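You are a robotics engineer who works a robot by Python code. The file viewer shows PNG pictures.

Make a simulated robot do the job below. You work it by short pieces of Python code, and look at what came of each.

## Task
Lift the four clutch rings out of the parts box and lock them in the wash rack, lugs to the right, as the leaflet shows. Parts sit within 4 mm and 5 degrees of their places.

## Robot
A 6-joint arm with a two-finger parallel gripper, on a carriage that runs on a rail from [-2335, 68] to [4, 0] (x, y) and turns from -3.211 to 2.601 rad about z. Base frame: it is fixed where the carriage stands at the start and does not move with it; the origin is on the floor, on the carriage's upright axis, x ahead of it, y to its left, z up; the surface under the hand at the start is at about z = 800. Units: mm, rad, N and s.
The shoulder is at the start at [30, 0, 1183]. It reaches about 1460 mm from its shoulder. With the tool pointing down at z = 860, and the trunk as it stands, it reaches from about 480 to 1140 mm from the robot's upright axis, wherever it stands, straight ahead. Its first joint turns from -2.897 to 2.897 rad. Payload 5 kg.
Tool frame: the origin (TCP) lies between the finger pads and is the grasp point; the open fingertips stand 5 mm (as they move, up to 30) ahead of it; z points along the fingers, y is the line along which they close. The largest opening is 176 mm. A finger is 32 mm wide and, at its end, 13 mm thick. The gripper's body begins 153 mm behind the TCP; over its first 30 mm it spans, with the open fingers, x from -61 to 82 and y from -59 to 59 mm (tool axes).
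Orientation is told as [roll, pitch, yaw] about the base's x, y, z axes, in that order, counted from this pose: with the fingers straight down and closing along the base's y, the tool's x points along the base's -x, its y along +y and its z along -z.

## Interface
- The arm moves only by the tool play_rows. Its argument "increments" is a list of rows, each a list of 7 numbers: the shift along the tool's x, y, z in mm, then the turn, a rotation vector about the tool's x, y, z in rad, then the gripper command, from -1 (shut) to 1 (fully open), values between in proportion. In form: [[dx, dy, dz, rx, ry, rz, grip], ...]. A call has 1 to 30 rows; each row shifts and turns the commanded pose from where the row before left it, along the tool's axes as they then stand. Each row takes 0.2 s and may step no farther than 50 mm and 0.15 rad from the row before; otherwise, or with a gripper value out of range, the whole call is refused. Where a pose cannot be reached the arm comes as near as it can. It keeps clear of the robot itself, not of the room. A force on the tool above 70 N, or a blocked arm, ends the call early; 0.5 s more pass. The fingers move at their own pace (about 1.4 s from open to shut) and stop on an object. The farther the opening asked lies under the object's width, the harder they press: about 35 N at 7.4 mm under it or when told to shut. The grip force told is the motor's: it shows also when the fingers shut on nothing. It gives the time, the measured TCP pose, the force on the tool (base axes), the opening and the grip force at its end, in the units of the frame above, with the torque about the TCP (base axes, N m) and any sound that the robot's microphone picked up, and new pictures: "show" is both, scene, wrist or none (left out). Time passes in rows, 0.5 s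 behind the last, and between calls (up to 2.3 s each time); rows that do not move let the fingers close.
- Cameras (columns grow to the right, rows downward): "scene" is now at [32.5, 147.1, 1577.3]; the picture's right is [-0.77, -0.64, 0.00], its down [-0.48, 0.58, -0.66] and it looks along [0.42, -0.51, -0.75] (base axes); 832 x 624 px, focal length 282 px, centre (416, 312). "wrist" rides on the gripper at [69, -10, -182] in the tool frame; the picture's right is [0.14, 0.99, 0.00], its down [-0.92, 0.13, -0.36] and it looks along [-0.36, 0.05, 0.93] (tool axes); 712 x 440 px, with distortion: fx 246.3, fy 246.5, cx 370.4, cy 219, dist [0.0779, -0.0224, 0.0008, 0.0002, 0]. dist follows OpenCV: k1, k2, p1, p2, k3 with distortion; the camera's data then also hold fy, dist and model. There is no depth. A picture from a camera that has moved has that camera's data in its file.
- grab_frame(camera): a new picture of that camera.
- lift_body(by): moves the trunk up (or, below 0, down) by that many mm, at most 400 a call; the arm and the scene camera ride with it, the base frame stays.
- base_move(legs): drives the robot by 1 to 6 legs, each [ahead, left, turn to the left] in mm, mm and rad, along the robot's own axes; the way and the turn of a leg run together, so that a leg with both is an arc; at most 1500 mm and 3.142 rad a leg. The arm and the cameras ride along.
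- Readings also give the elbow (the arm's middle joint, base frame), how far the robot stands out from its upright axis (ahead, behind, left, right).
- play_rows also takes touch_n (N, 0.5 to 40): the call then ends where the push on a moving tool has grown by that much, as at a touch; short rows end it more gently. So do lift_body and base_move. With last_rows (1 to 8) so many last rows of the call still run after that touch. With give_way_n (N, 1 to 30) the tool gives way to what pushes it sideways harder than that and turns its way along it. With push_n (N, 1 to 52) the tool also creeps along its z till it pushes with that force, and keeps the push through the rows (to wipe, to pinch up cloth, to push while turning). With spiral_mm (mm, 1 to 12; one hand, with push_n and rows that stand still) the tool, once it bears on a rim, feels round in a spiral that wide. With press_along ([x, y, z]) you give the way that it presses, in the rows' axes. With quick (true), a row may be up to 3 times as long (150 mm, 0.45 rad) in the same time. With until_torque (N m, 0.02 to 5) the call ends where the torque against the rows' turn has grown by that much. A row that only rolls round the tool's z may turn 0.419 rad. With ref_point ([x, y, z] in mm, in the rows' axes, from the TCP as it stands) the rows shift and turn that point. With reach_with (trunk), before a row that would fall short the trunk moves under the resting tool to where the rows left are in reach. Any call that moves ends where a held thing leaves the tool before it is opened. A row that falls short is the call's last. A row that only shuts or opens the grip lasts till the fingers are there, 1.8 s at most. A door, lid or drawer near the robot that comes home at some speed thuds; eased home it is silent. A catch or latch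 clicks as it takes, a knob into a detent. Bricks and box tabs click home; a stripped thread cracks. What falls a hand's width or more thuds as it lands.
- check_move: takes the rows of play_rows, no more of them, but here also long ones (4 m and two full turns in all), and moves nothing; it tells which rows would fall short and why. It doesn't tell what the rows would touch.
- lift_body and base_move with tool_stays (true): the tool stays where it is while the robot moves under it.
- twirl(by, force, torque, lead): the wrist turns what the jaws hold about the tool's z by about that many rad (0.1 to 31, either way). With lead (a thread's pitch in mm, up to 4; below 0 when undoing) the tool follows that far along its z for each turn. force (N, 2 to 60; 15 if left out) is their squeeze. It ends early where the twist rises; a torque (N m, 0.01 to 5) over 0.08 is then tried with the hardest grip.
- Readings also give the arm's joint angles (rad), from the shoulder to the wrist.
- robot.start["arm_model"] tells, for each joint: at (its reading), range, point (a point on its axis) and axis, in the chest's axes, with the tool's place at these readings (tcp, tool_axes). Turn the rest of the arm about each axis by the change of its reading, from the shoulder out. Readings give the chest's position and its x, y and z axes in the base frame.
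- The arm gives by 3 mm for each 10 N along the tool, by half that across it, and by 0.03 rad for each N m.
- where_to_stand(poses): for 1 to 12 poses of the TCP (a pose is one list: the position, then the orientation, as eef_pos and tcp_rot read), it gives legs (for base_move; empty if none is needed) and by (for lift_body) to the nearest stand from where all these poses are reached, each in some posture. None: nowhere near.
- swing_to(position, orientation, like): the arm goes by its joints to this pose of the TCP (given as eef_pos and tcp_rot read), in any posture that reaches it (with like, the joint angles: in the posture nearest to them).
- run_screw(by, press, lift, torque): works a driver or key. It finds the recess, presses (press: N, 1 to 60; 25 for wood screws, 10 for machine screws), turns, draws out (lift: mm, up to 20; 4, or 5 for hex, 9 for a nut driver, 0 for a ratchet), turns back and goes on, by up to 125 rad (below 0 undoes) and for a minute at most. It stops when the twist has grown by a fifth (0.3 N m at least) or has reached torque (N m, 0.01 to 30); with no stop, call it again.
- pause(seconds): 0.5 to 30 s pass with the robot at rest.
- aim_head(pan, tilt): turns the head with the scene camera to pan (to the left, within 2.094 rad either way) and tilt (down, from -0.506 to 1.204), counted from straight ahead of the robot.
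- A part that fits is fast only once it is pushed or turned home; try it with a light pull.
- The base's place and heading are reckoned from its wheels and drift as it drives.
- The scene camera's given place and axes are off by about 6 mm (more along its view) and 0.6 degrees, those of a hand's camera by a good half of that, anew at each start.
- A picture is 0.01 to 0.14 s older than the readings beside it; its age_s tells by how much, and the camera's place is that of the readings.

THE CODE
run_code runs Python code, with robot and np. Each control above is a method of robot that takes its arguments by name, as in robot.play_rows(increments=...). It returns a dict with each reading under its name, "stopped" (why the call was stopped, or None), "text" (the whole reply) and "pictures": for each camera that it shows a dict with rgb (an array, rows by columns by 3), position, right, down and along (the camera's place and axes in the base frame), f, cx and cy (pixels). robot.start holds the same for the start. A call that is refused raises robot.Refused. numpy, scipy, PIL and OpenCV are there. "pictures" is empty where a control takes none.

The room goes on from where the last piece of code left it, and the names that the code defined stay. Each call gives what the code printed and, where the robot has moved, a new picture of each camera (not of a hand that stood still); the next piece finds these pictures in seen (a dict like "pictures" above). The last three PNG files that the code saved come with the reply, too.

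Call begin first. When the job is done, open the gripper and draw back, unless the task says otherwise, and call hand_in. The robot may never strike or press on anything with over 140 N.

Request:
begin()

```text
The code runs in /workdir/runs/start0.
t: 0.0
eef_pos: [271.1, -529.6, 1112.7]
tcp_rot: [0.0, -0.002, -0.001]
wrist_force: [0.4, 0.3, 0.4]
ft_torque: [0.0, 0.02, 0.03]
opening: 175.8
gripper_force: 0.0
joint angles: [1.145, 0.326, 0.0, 2.135, 0.0, 0.681, -1.145]
elbow: [135.6, -228.4, 1783.3]
trunk travel left (down, up): [-150.0, 200.0]
robot x, y, heading: [-2.7, -0.8, 0.001]
stands out: [335.0, 2569.0, 332.0, 650.0]
chest position: [-0.1, 0.0, 1183.5]
chest axes: [[1.0, 0.0, 0.0], [0.0, 1.0, 0.0], [0.0, 0.0, 1.0]]
head pan, tilt: [-0.876, 0.852]
at 0 s; pictures: scene, wrist
```

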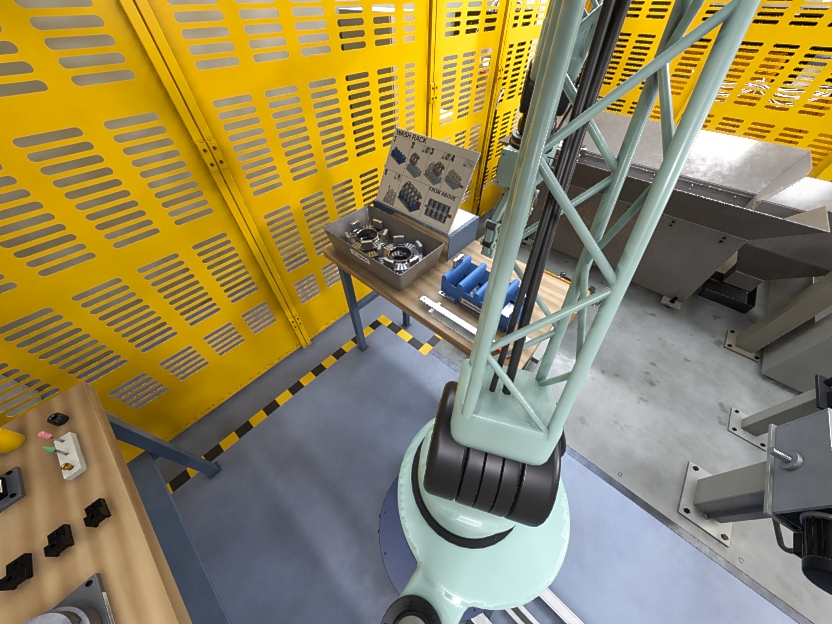

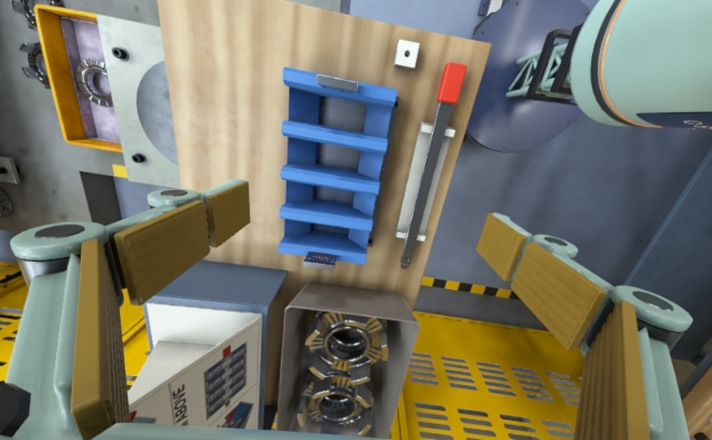

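```python
import cv2, pprint
from PIL import Image
s=robot.start
for k,v in s.items():
    if k!='pictures': print(k, v)
for k,p in s['pictures'].items():
    print(k,{a:b for a,b in p.items() if a!='rgb'})
def crop(img,box,sc,name):
    x0,y0,x1,y1=box
    im=cv2.resize(img[y0:y1,x0:x1],None,fx=sc,fy=sc,interpolation=cv2.INTER_CUBIC)
    Image.fromarray(im).save(name)
crop(s['pictures']['scene']['rgb'],(310,110,560,360),5,'a.png')
crop(s['pictures']['wrist']['rgb'],(120,20,520,440),3,'b.png')
```

```text
stopped None
text t: 0.0
eef_pos: [271.1, -529.6, 1112.7]
tcp_rot: [0.0, -0.002, -0.001]
wrist_force: [0.4, 0.3, 0.4]
ft_torque: [0.0, 0.02, 0.03]
opening: 175.8
gripper_force: 0.0
joint angles: [1.145, 0.326, 0.0, 2.135, 0.0, 0.681, -1.145]
elbow: [135.6, -228.4, 1783.3]
trunk travel left (down, up): [-150.0, 200.0]
robot x, y, heading: [-2.7, -0.8, 0.001]
stands out: [335.0, 2569.0, 332.0, 650.0]
chest position: [-0.1, 0.0, 1183.5]
chest axes: [[1.0, 0.0, 0.0], [0.0, 1.0, 0.0], [0.0, 0.0, 1.0]]
head pan, tilt: [-0.876, 0.852]
t 0.0
eef_pos [271.1, -529.6, 1112.7]
tcp_rot [0.0, -0.002, -0.001]
wrist_force [0.4, 0.3, 0.4]
ft_torque [0.0, 0.02, 0.03]
opening 175.8
gripper_force 0.0
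joint angles [1.145, 0.326, 0.0, 2.135, 0.0, 0.681, -1.145]
elbow [135.6, -228.4, 1783.3]
trunk travel left (down, up) [-150.0, 200.0]
robot x, y, heading [-2.7, -0.8, 0.001]
stands out [335.0, 2569.0, 332.0, 650.0]
chest position [-0.1, 0.0, 1183.5]
chest axes [[1.0, 0.0, 0.0], [0.0, 1.0, 0.0], [0.0, 0.0, 1.0]]
head pan, tilt [-0.876, 0.852]
arm_model {'at': [1.14476, 0.3262, 0.0, 2.13489, -0.00017, 0.6805, -1.14476], 'range': [[-2.86234, 2.86234], [-1.46608, 2.05949], [0.0, 0.0], [0.03491, 2.56563], [-2.86234, 2.86234], [-2.00713, 2.00713], [-3.00197, 3.00197]], 'point': [[30.0, 0.0, -178.0], [30.0, 0.0, 0.0], [55.8, -56.9, 184.6], [133.7, -228.4, 600.9], [187.3, -346.5, 512.2], [270.4, -529.7, 263.6], [270.4, -529.8, 193.6]], 'axis': [[0.0, 0.0, -1.0], [0.9106, 0.4133, 0.0], [0.0, 0.0, 0.0], [0.9106, 0.4133, 0.0], [0.2601, -0.573, -0.7772], [0.9106, 0.4134, -0.0001], [0.0, -0.0001, -1.0]], 'slides': [False, False, False, False, False, False, False], 'tcp': [270.4, -529.8, -69.4], 'tool_axes': [[-1.0, -0.0001, 0.0], [-0.0001, 1.0, -0.0001], [0.0, -0.0001, -1.0]]}
scene {'position': array([  32.5,  147.1, 1577.3]), 'right': array([-0.7679, -0.6406,  0.    ]), 'down': array([-0.4822,  0.578 , -0.6583]), 'along': array([ 0.4217, -0.5055, -0.7527]), 'f': 282.3, 'cx': 416.0, 'cy': 312.0, 'age_s': 0.025}
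wrist {'position': array([ 201. , -540.3, 1296.2]), 'right': array([-1.379e-01,  9.905e-01,  7.000e-04]), 'down': array([0.9231, 0.1282, 0.3627]), 'along': array([ 0.3591,  0.0506, -0.9319]), 'f': 246.3, 'cx': 370.4, 'cy': 219.0, 'fy': 246.5, 'dist': array([ 0.0779, -0.0224,  0.0008,  0.0002,  0.    ]), 'model': 'radial', 'age_s': 0.044}
at 0 s; pictures: a.png, b.png
```

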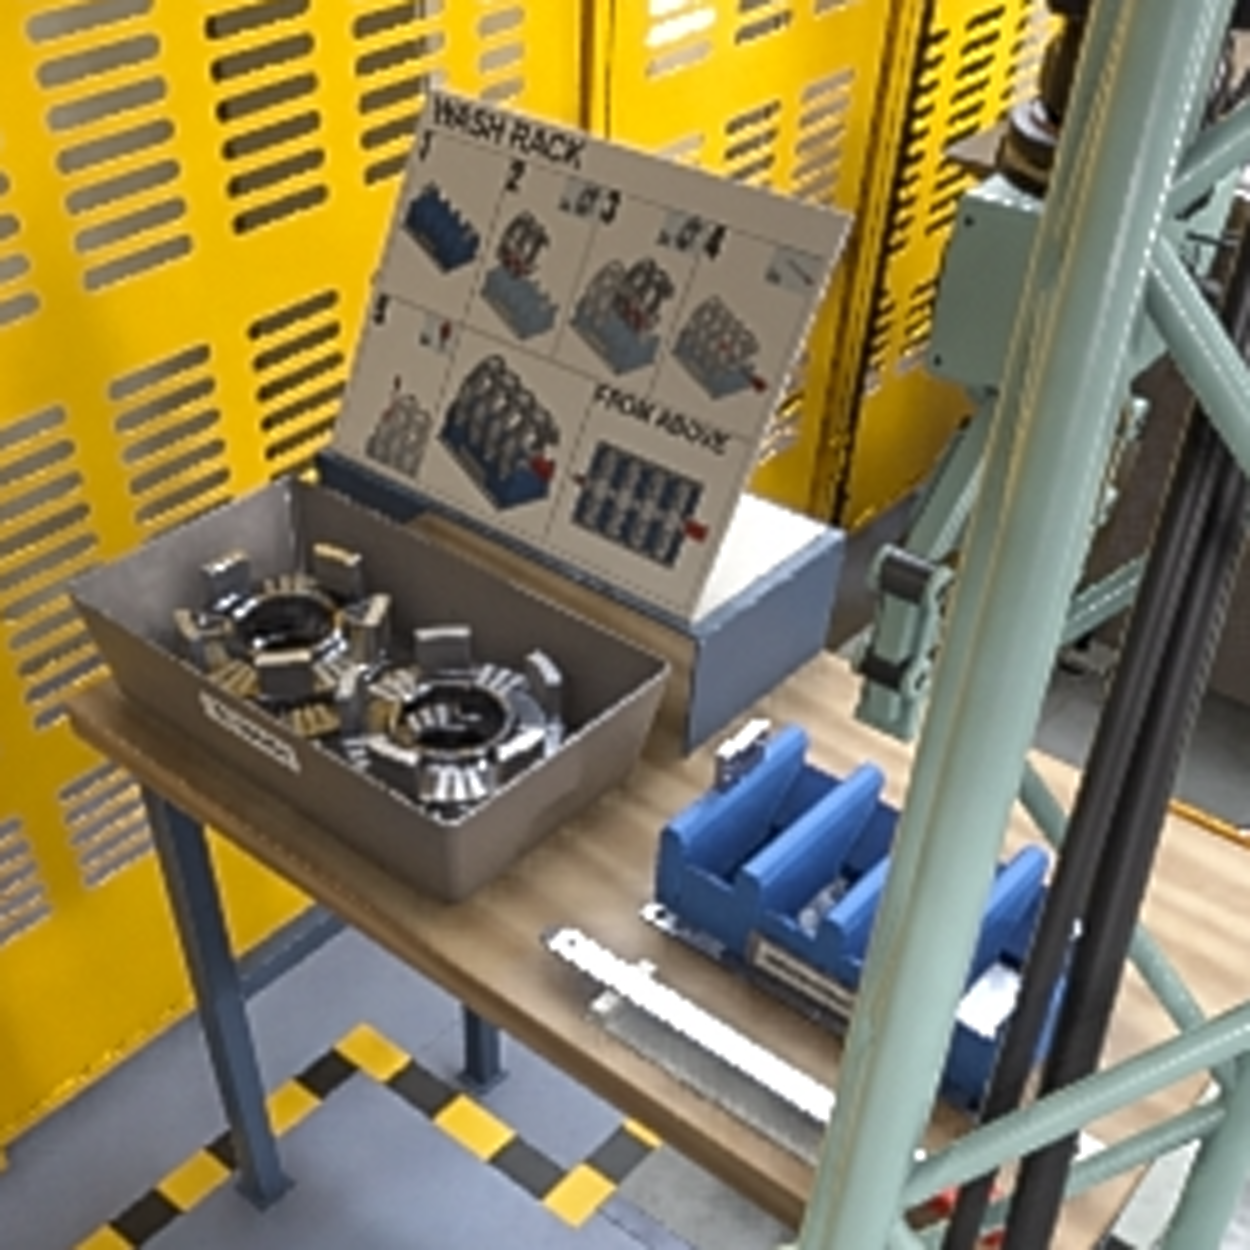

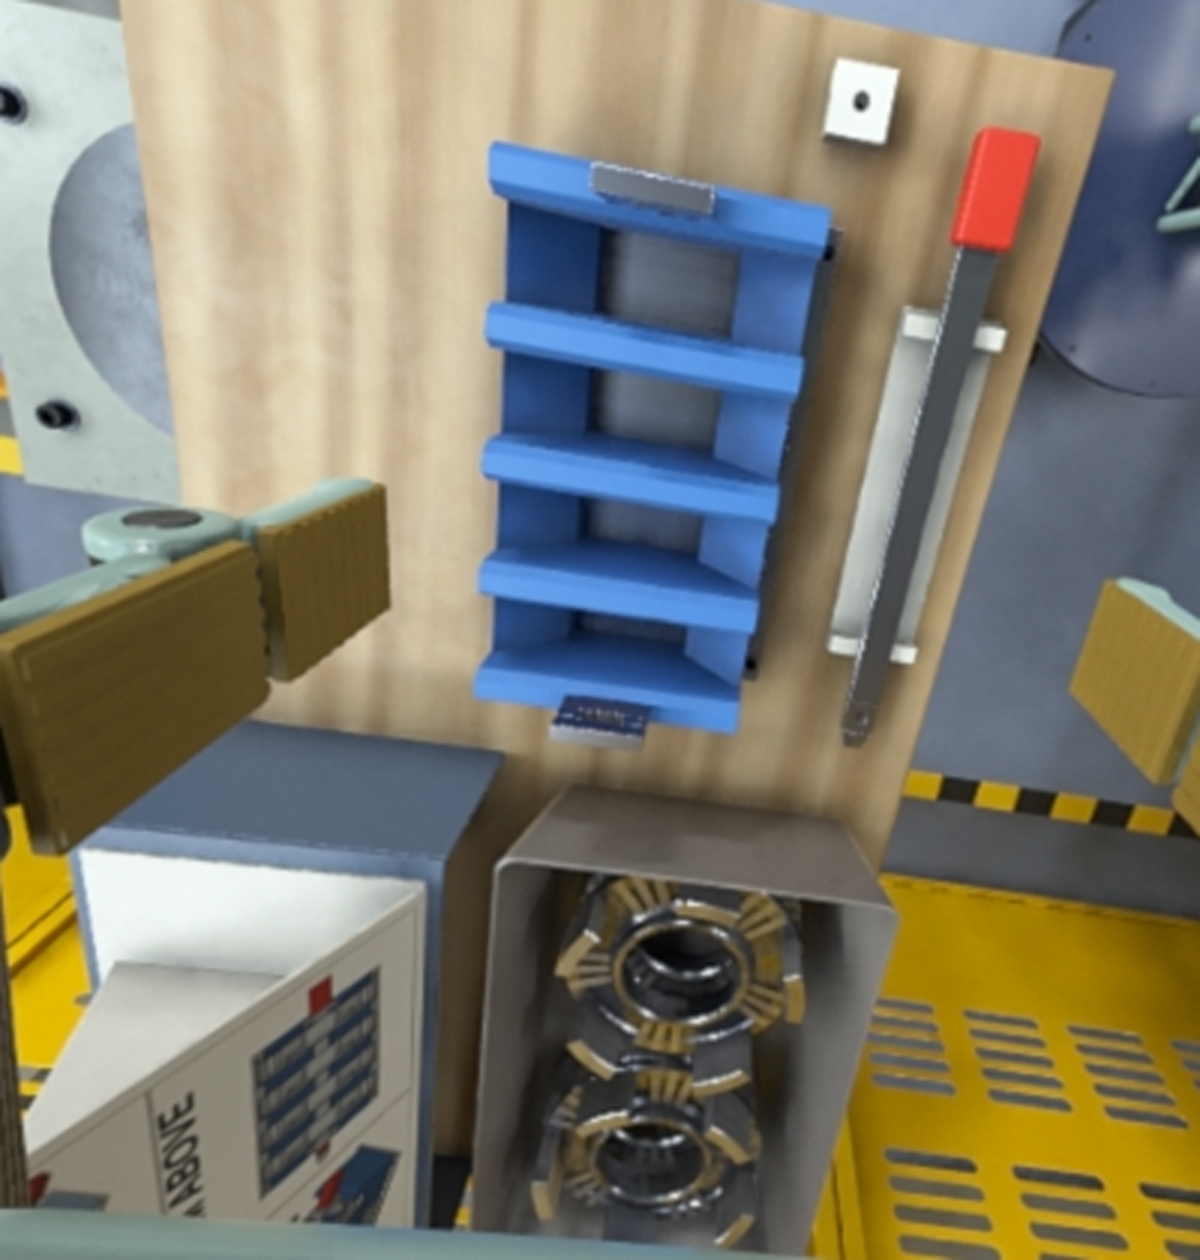

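```python
from scipy.spatial.transform import Rotation as Rot
R0=np.diag([-1.,1,-1])
def rpy2R(r): return Rot.from_euler('xyz',r).as_matrix()@R0
def R2rpy(R): return Rot.from_matrix(R@R0).as_euler('xyz')
def ray(p,u,v):
    if 'dist' in p and p['dist'] is not None:
        K=np.array([[p['f'],0,p['cx']],[0,p.get('fy',p['f']),p['cy']],[0,0,1]])
        x,y=cv2.undistortPointsIter(np.array([[[u,v]]],float),K,np.array(p['dist'],float),None,None,(3,50,1e-9))[0,0]
    else:
        x=(u-p['cx'])/p['f'];y=(v-p['cy'])/p['f']
    d=x*np.array(p['right'])+y*np.array(p['down'])+np.array(p['along'])
    return np.array(p['position'],float),d/np.linalg.norm(d)
def onz(p,u,v,z):
    o,d=ray(p,u,v); return o+d*(z-o[2])/d[2]
def proj(p,X):
    X=np.atleast_2d(X)-np.array(p['position'])
    c=np.stack([X@p['right'],X@p['down'],X@p['along']],1)
    x=c[:,0]/c[:,2];y=c[:,1]/c[:,2]
    if 'dist' in p:
        k1,k2,p1,p2,k3=p['dist'];r2=x*x+y*y
        f=1+k1*r2+k2*r2**2+k3*r2**3
        x,y=x*f+2*p1*x*y+p2*(r2+2*x*x),y*f+p1*(r2+2*y*y)+2*p2*x*y
    return np.stack([p['f']*x+p['cx'],p.get('fy',p['f'])*y+p['cy']],1)
def tri(obs):
    A=np.zeros((3,3));b=np.zeros(3)
    for p,u,v in obs:
        o,d=ray(p,u,v);M=np.eye(3)-np.outer(d,d);A+=M;b+=M@o
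    X=np.linalg.solve(A,b)
    return X,[np.round(proj(p,X)[0]-[u,v],1) for p,u,v in obs]
np.set_printoptions(precision=3,suppress=True,linewidth=160)
S0=s['pictures']['scene'];W0=s['pictures']['wrist']
def sc(u,v): return (S0,310+u/5,110+v/5)
def wr(u,v): return (W0,120+u/3,20+v/3)
print('box corner near',tri([sc(450,820),wr(895,910)]))
print('box corner far',tri([sc(668,662),wr(497,865)]))
print('leaflet bottom right',tri([sc(693,618),wr(420,890)]))
print('bar tip',tri([sc(550,935),wr(853,742)]))
print('rack corner',tri([sc(668,835),wr(738,728)]))
print('rack corner',tri([sc(797,730),wr(477,695)]))
for n,uv in dict(tl=(430,90),tr=(852,215),bl=(325,455),br=(693,618)).items():
    o,d=ray(*sc(*uv)); print(n,o,d)
for uv in [(1113,70),(880,870),(125,0),(180,500),(860,100),(1000,190)]:
    print(uv,onz(*wr(*uv),800))
```

```text
box corner near (array([ 556.455, -396.198,  914.826]), [array([0.6, 0.9]), array([-0.2,  2.1])])
box corner far (array([ 557.4  , -655.893,  908.864]), [array([0.2, 0.4]), array([-0.3,  0.9])])
leaflet bottom right (array([ 563.904, -695.972,  927.267]), [array([0.1, 0.2]), array([-0.3,  0.6])])
bar tip (array([ 488.216, -424.214,  824.394]), [array([0.3, 0.4]), array([-0.1,  0.8])])
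rack corner (array([ 451.538, -513.835,  883.557]), [array([0.2, 0.2]), array([-0.1,  0.5])])
rack corner (array([ 446.88 , -677.727,  885.348]), [array([-0.1, -0.1]), array([ 0. , -0.2])])
tl [  32.5  147.1 1577.3] [ 0.661 -0.7   -0.271]
tr [  32.5  147.1 1577.3] [ 0.443 -0.835 -0.326]
bl [  32.5  147.1 1577.3] [ 0.667 -0.59  -0.455]
br [  32.5  147.1 1577.3] [ 0.447 -0.709 -0.546]
(1113, 70) [  59.092 -360.239  800.   ]
(880, 870) [ 617.857 -374.132  800.   ]
(125, 0) [ 104.792 -884.71   800.   ]
(180, 500) [ 375.824 -897.486  800.   ]
(860, 100) [  89.073 -494.255  800.   ]
(1000, 190) [ 121.12 -405.2   800.  ]
at 0 s; pictures: none, as the robot has not moved
```

```python
import time
ST={'r':robot.start,'g':1.0}
def upd(r):
    ST['r']=r; return r
def pose():
    r=ST['r']; return np.array(r['eef_pos'],float),rpy2R(r['tcp_rot'])
def mkrows(p0,Ra,p1,Rb,g,step=30,rstep=0.1,n=None):
    rv=Rot.from_matrix(Ra.T@Rb).as_rotvec()
    if n is None: n=max(1,int(np.ceil(max(np.linalg.norm(p1-p0)/step,np.linalg.norm(rv)/rstep))))
    rows=[];Rc=Ra.copy();dR=Rot.from_rotvec(rv/n).as_matrix()
    for i in range(n):
        rows.append([*map(float,Rc.T@(p1-p0)/n),*map(float,rv/n),float(g)]);Rc=Rc@dR
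    return rows
def rep(r=None):
    r=r or ST['r']
    print('t',r['t'],'pos',r['eef_pos'],'rot',r['tcp_rot'],'F',r['wrist_force'],'T',r['ft_torque'],'op',r['opening'],'gf',r['gripper_force'],'q',r['joint angles'],'stop',r['stopped'])
    for l in r['text'].split('\n'):
        if not any(l.startswith(k) for k in ['t:','eef_pos','tcp_rot','wrist_force','ft_torque','opening','gripper_force','joint angles','elbow','trunk travel','robot x','stands out','chest','head pan']): print('   >',l)
def play(rows,**kw):
    r=None
    for i in range(0,len(rows),30):
        r=upd(robot.play_rows(increments=rows[i:i+30],**kw))
        if r['stopped']: break
    ST['g']=rows[-1][6]
    return r
def go(p=None,R=None,g=None,step=30,rstep=0.1,quiet=False,**kw):
    p0,Ra=pose()
    p=p0 if p is None else np.array(p,float);R=Ra if R is None else R
    g=ST['g'] if g is None else g
    r=play(mkrows(p0,Ra,p,R,g,step,rstep),**kw)
    if not quiet or r['stopped']: rep()
    return r
def chk(p,R):
    p0,Ra=pose()
    r=robot.check_move(increments=mkrows(p0,Ra,np.array(p,float),R,ST['g'],n=12))
    print(r['text'])
def frame(z,x):
    z=np.array(z,float);z/=np.linalg.norm(z);x=np.array(x,float);x-=z*(x@z);x/=np.linalg.norm(x)
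    return np.stack([x,np.cross(z,x),z],1)
CAM=np.array([69,-10,-182.])
PICS={}
def snap(name,cam='wrist'):
    r=robot.grab_frame(camera=cam)
    p=r['pictures'][cam];p['tcp']=pose();PICS[name]=p;return p
a=np.radians(39)
Rl=frame([0,-np.sin(a),-np.cos(a)],[0,np.cos(a),-np.sin(a)])
cam=np.array([770,-770,1060])+330*np.array([0,0.865,0.5])
pl=cam-Rl@CAM
print(pl,R2rpy(Rl))
chk(pl,Rl)
```

```text
[ 780.    -652.709 1126.983] [ 0.    -0.681 -1.571]
every row is in reach
at 0 s; pictures: scene, wrist
```

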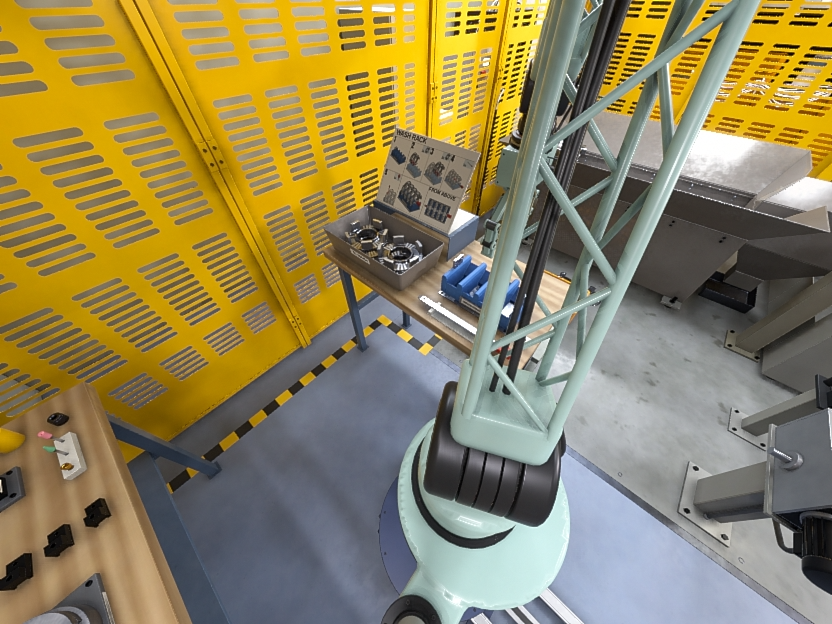

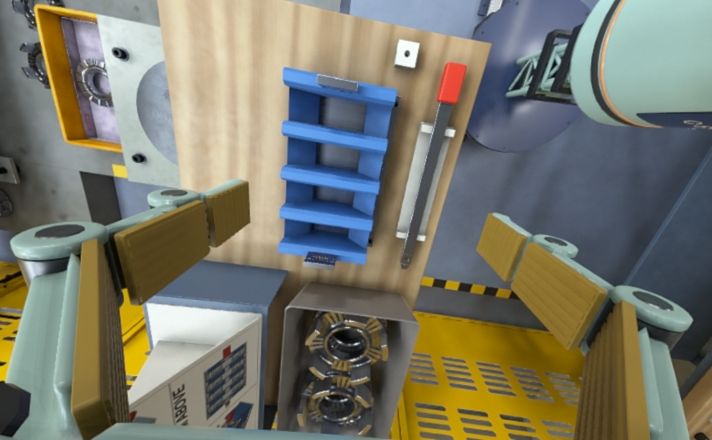

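```python
go([520,-530,1160],rpy2R([0,0,-np.pi/2]))
snap('over1')
go(pl+[0,40,10],Rl)
p=snap('leaf1')
Image.fromarray(cv2.resize(p['rgb'][::-1,::-1],None,fx=2,fy=2,interpolation=cv2.INTER_CUBIC)).save('a.png')
Image.fromarray(cv2.resize(PICS['over1']['rgb'],None,fx=2,fy=2,interpolation=cv2.INTER_CUBIC)).save('b.png')
```

```text
t 3.7 pos [519.3, -529.0, 1158.4] rot [-0.013, 0.0, -1.571] F [0.4, -0.5, -0.4] T [0.0, 0.06, 0.01] op 175.8 gf 0.1 q [0.82, 0.454, 0.0, 1.78, -0.012, 0.916, 0.757] stop None
   > joints allow a turn about the tool's z of: [2.269, -3.665]
t 6.2 pos [783.9, -612.4, 1139.9] rot [0.003, -0.673, -1.572] F [-0.8, 0.3, -0.6] T [-0.09, -0.07, 0.04] op 175.8 gf 0.0 q [0.494, 0.7, 0.0, 1.524, -0.895, 0.78, 1.695] stop None
   > joints allow a turn about the tool's z of: [1.222, -4.712]
at 6 s; pictures: scene, wrist, a.png, b.png
```

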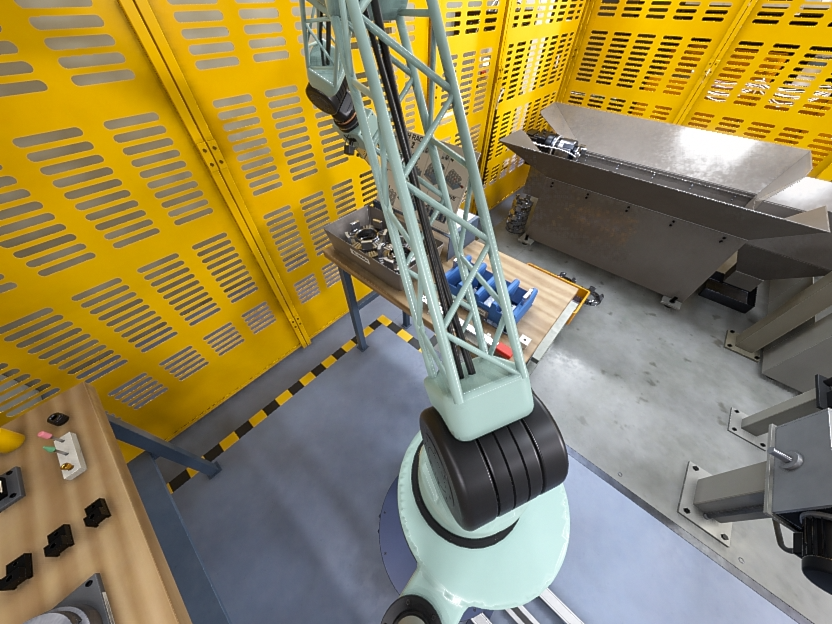

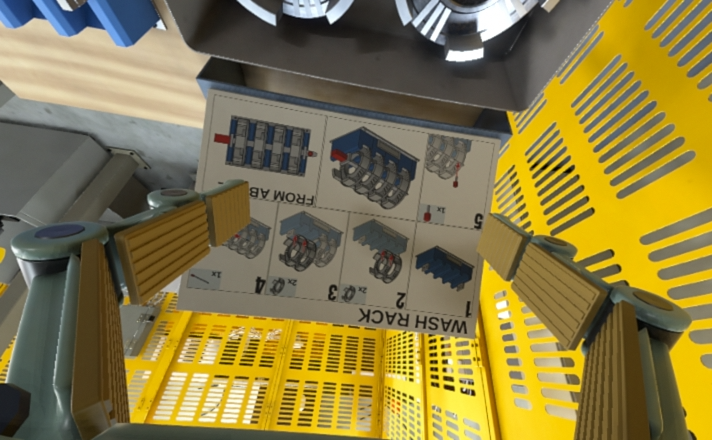

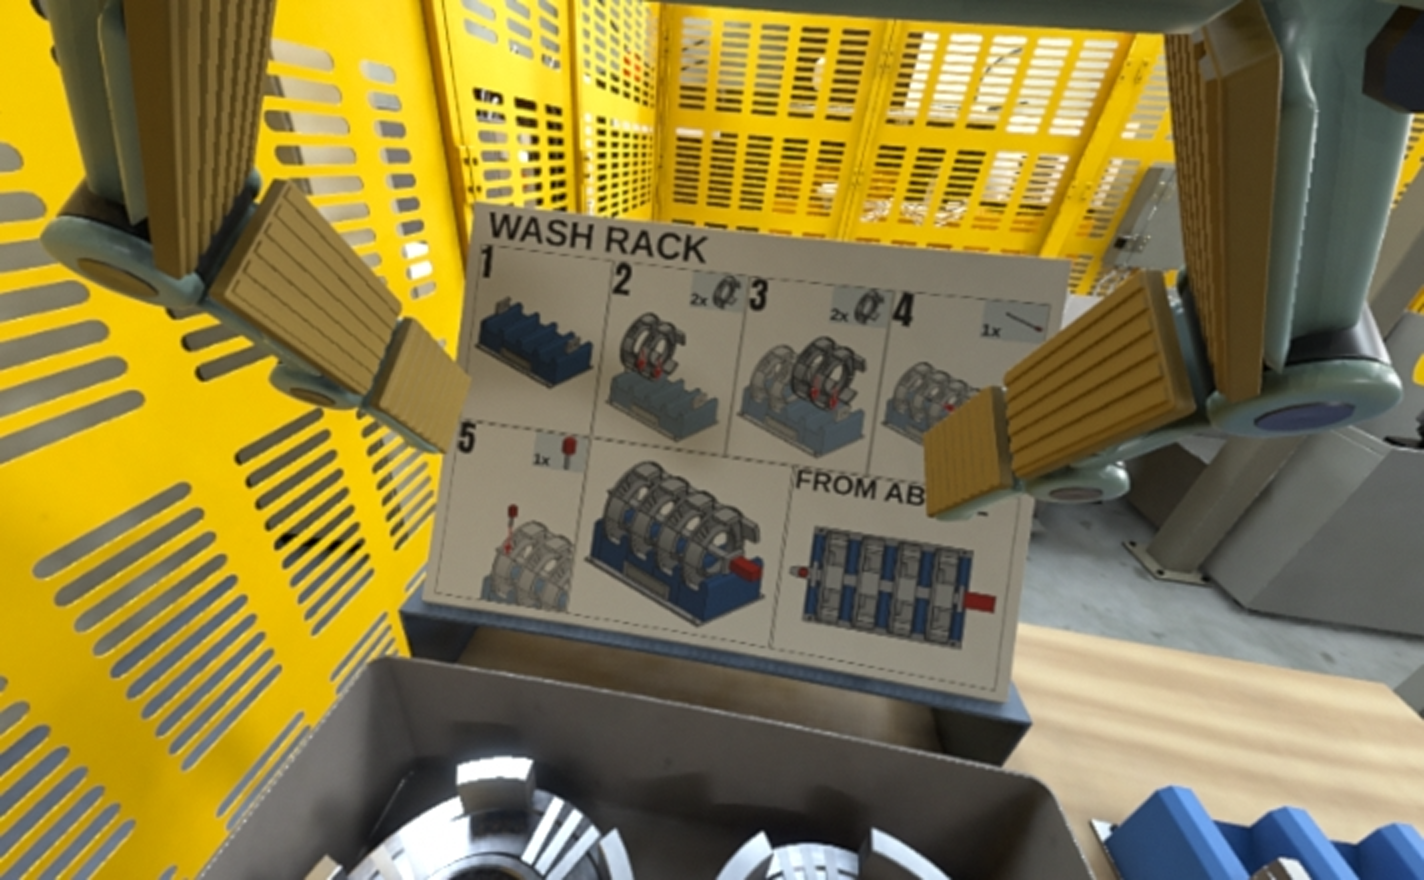

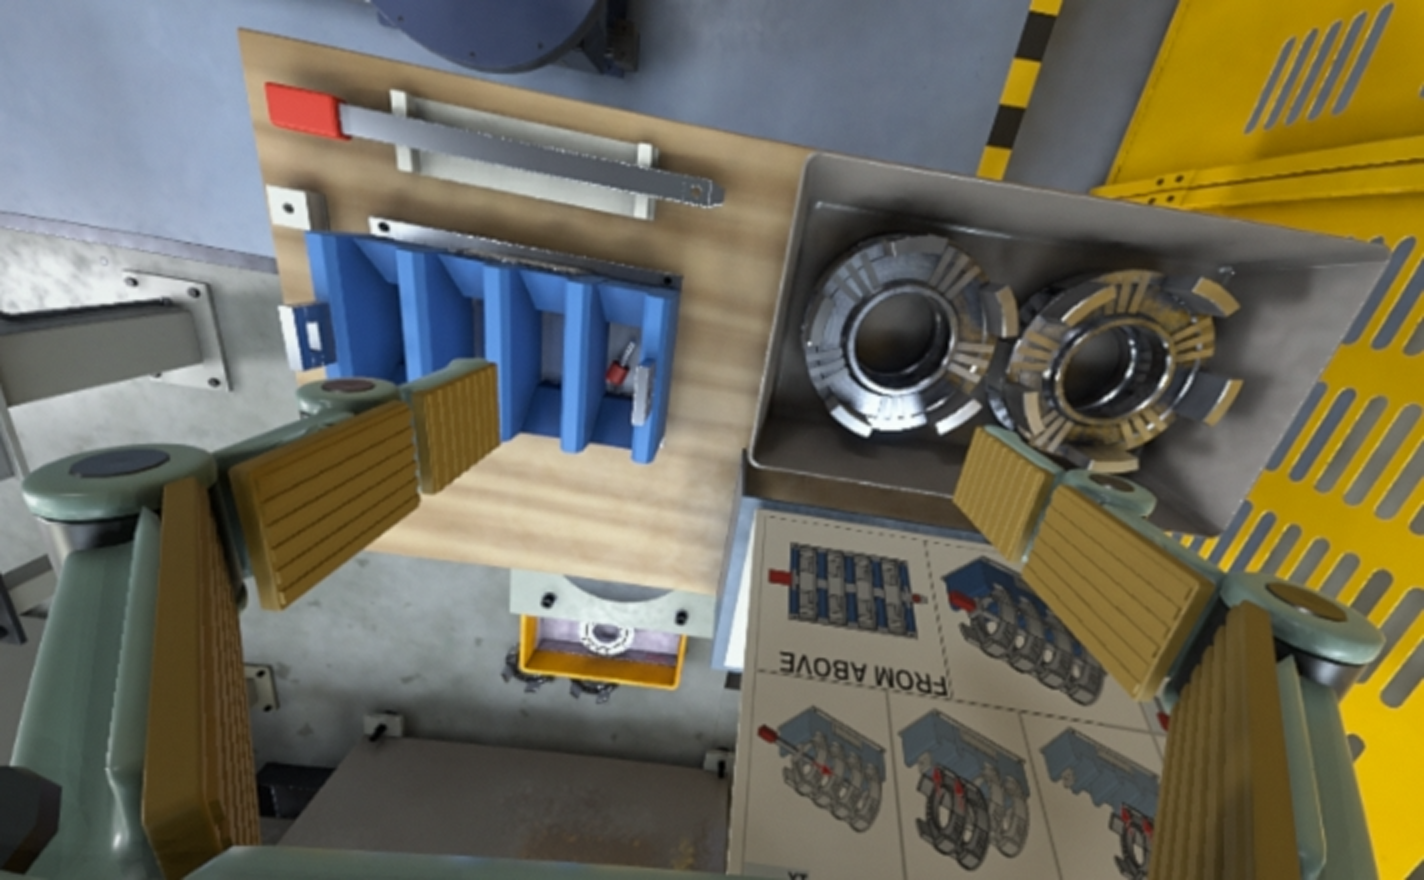

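```python
L=PICS['leaf1']
def lf(u,v): return (L,711-u/2,439-v/2)
cs={}
for n,(a_,b_) in dict(tl=((430,90),(476,203)),tr=((852,215),(1069,260)),bl=((325,455),(424,600)),br=((693,618),(1006,701))).items():
    X,e=tri([sc(*a_),lf(*b_)]);cs[n]=X;print(n,X,e)
n=np.cross(cs['br']-cs['bl'],cs['tl']-cs['bl']);n/=np.linalg.norm(n);print(n)
```

```text
tl [ 970.469 -847.158 1191.339] [array([0.2, 0.4]), array([0.8, 1.2])]
tr [ 550.158 -829.49  1194.032] [array([-0. ,  0.5]), array([-0.1,  1.2])]
bl [ 965.152 -682.192  940.106] [array([ 0.6, -0.3]), array([ 1.9, -1.8])]
br [ 555.117 -678.959  938.642] [array([-0.3,  0.4]), array([-0.3,  1.6])]
[0.005 0.836 0.549]
at 6 s; pictures: none, as the robot has not moved
```

```python
nl=np.array([0.02,0.845,0.535]);nl/=np.linalg.norm(nl)
def leafpt(a,b): return cs['bl']+(cs['br']-cs['bl'])*a+(cs['tl']-cs['bl'])*b
def rectify(p,o,ex,ey,w,h,res):
    xs,ys=np.meshgrid(np.arange(0,w,res),np.arange(0,h,res))
    X=np.array(o,float)+xs.reshape(-1,1)*np.array(ex,float)+ys.reshape(-1,1)*np.array(ey,float)
    uv=proj(p,X).astype(np.float32)
    return cv2.remap(p['rgb'],uv[:,0].reshape(xs.shape),uv[:,1].reshape(xs.shape),cv2.INTER_CUBIC)
ex=(cs['br']-cs['bl']);ex/=np.linalg.norm(ex);ey=cs['bl']-cs['tl'];ey/=np.linalg.norm(ey)
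for i,(a_,b_,o,w,h) in enumerate([(0.68,0.35,leafpt(0.25,0.48),320,150),(0.62,0.72,leafpt(0.2,0.92),340,160),(0.25,0.45,leafpt(0,0.92),220,280)]):
    c=leafpt(a_,b_)+255*nl
    go(c-Rl@CAM,Rl,quiet=True);go(c-Rl@CAM,Rl)
    p=snap('leaf%d'%(i+2))
    im=rectify(p,o,ex,ey,w,h,0.22)
    im=np.clip(im.astype(float)*1.5,0,255).astype(np.uint8)
    Image.fromarray(im).save('abc'[i]+'.png')
```

```text
t 8.4 pos [702.7, -690.3, 1064.5] rot [-0.003, -0.678, -1.572] F [0.8, -0.3, -0.4] T [-0.01, 0.0, 0.02] op 175.8 gf 0.0 q [0.62, 0.74, 0.0, 1.637, -1.073, 0.623, 1.813] stop None
   > joints allow a turn about the tool's z of: [1.222, -4.712]
t 10.3 pos [730.4, -751.8, 1158.7] rot [0.004, -0.694, -1.57] F [0.6, 0.1, -0.2] T [0.0, 0.01, -0.02] op 175.8 gf 0.0 q [0.656, 0.728, 0.0, 1.431, -0.873, 0.717, 1.513] stop None
   > joints allow a turn about the tool's z of: [1.396, -4.538]
t 12.4 pos [880.0, -708.5, 1091.8] rot [-0.003, -0.681, -1.566] F [0.0, 0.0, 0.3] T [0.0, 0.03, -0.06] op 175.8 gf 0.1 q [0.531, 0.935, 0.0, 1.126, -0.792, 0.866, 1.501] stop None
   > joints allow a turn about the tool's z of: [1.396, -4.538]
at 12 s; pictures: scene, wrist, a.png, b.png, c.png
```

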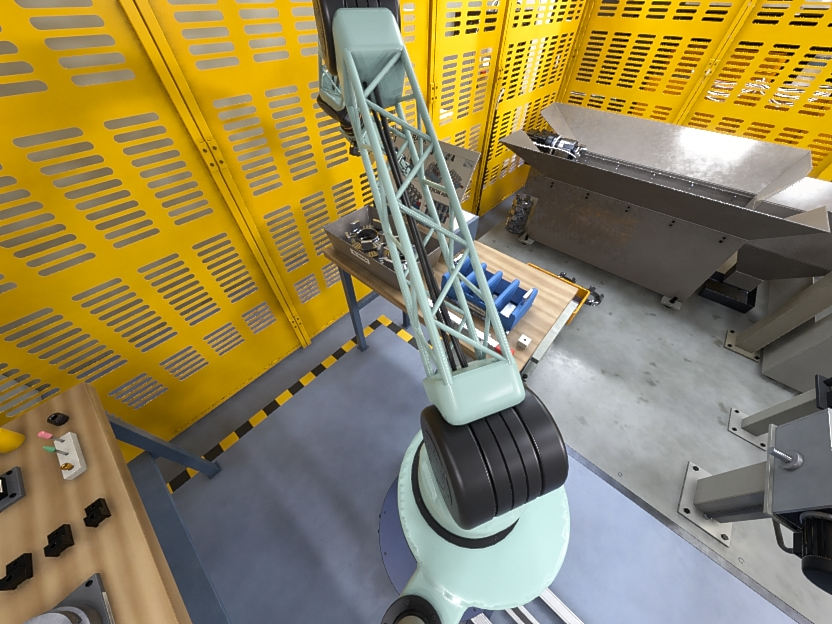

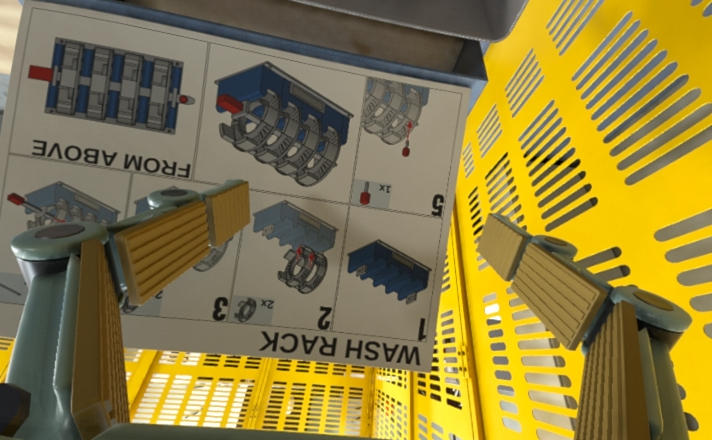

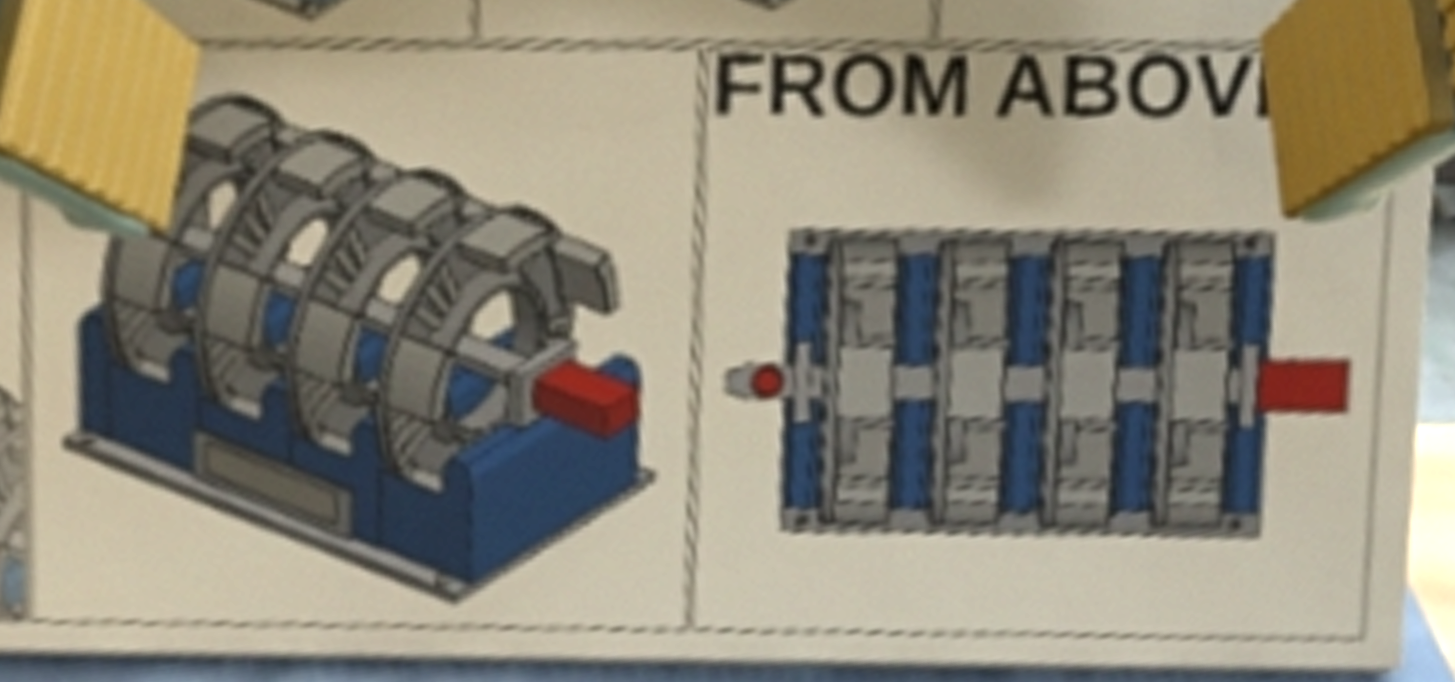

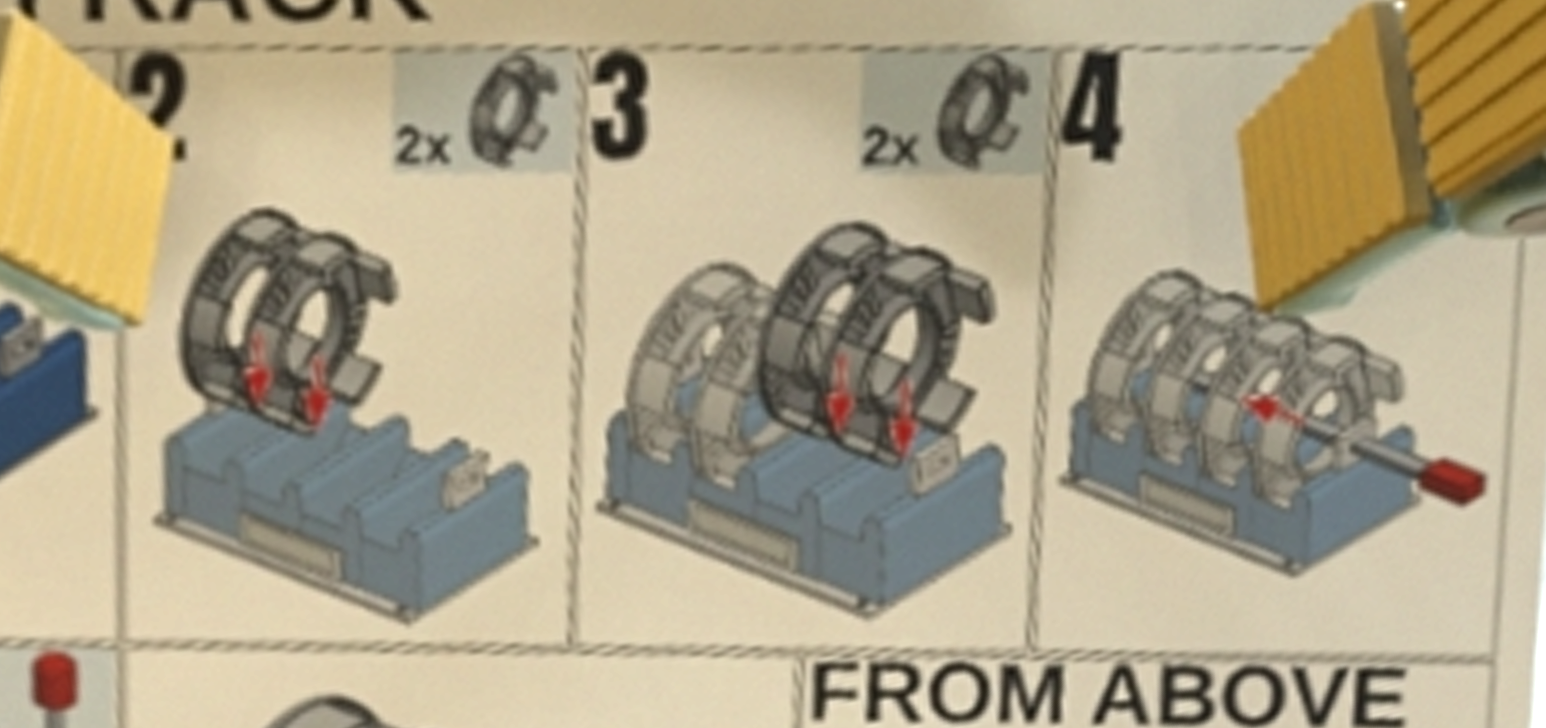

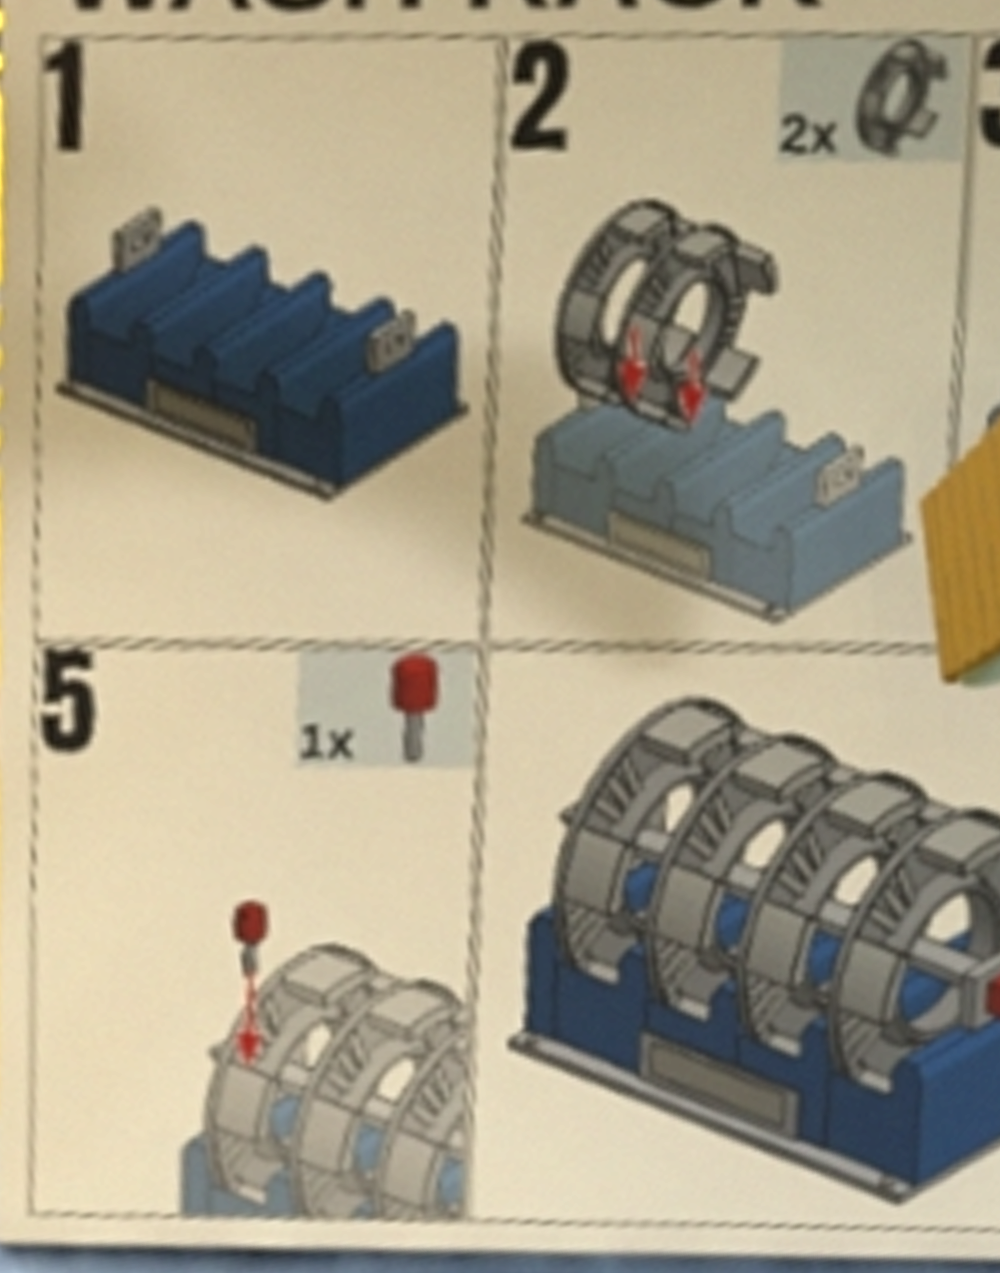

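```python
def big(p,name,sc=2,box=None,gain=1.0):
    im=p['rgb']
    if box: im=im[box[1]:box[3],box[0]:box[2]]
    im=cv2.resize(im,None,fx=sc,fy=sc,interpolation=cv2.INTER_CUBIC)
    if gain!=1: im=(255*(im/255.)**(1/gain)).astype(np.uint8)
    Image.fromarray(im).save(name)
def go2(p,R=None,g=None,**kw):
    go(p,R,g,quiet=True,**kw)
    if not ST['r']['stopped']: go(p,R,g,quiet=True)
    r=ST['r'];print('pos',r['eef_pos'],'rot',r['tcp_rot'],'F',r['wrist_force'],'op',r['opening'],'q',r['joint angles'],r['stopped'])
go([800,-560,1100],rpy2R([0,0,-np.pi/2]),quiet=True)
go2([820,-560,1000],rpy2R([0,0,-np.pi/2]));big(snap('box1'),'a.png')
go2([650,-560,1000],rpy2R([0,0,-np.pi/2]));big(snap('box2'),'b.png')
go2([740,-480,1000],rpy2R([0,0,-np.pi/2]));big(snap('box3'),'c.png')
```

```text
pos [819.5, -557.8, 999.7] rot [0.002, -0.002, -1.572] F [0.1, 0.6, 0.4] op 175.8 q [0.614, 0.918, 0.0, 1.208, -0.003, 1.016, 0.96] None
pos [649.5, -560.5, 1001.0] rot [-0.004, -0.002, -1.572] F [-0.2, 0.1, -0.1] op 175.8 q [0.733, 0.738, 0.0, 1.613, -0.005, 0.792, 0.843] None
pos [739.5, -481.2, 999.0] rot [0.003, 0.004, -1.573] F [-0.3, -0.3, 0.1] op 175.8 q [0.599, 0.764, 0.0, 1.559, 0.009, 0.817, 0.967] None
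at 20 s; pictures: scene, wrist, a.png, b.png, c.png
```

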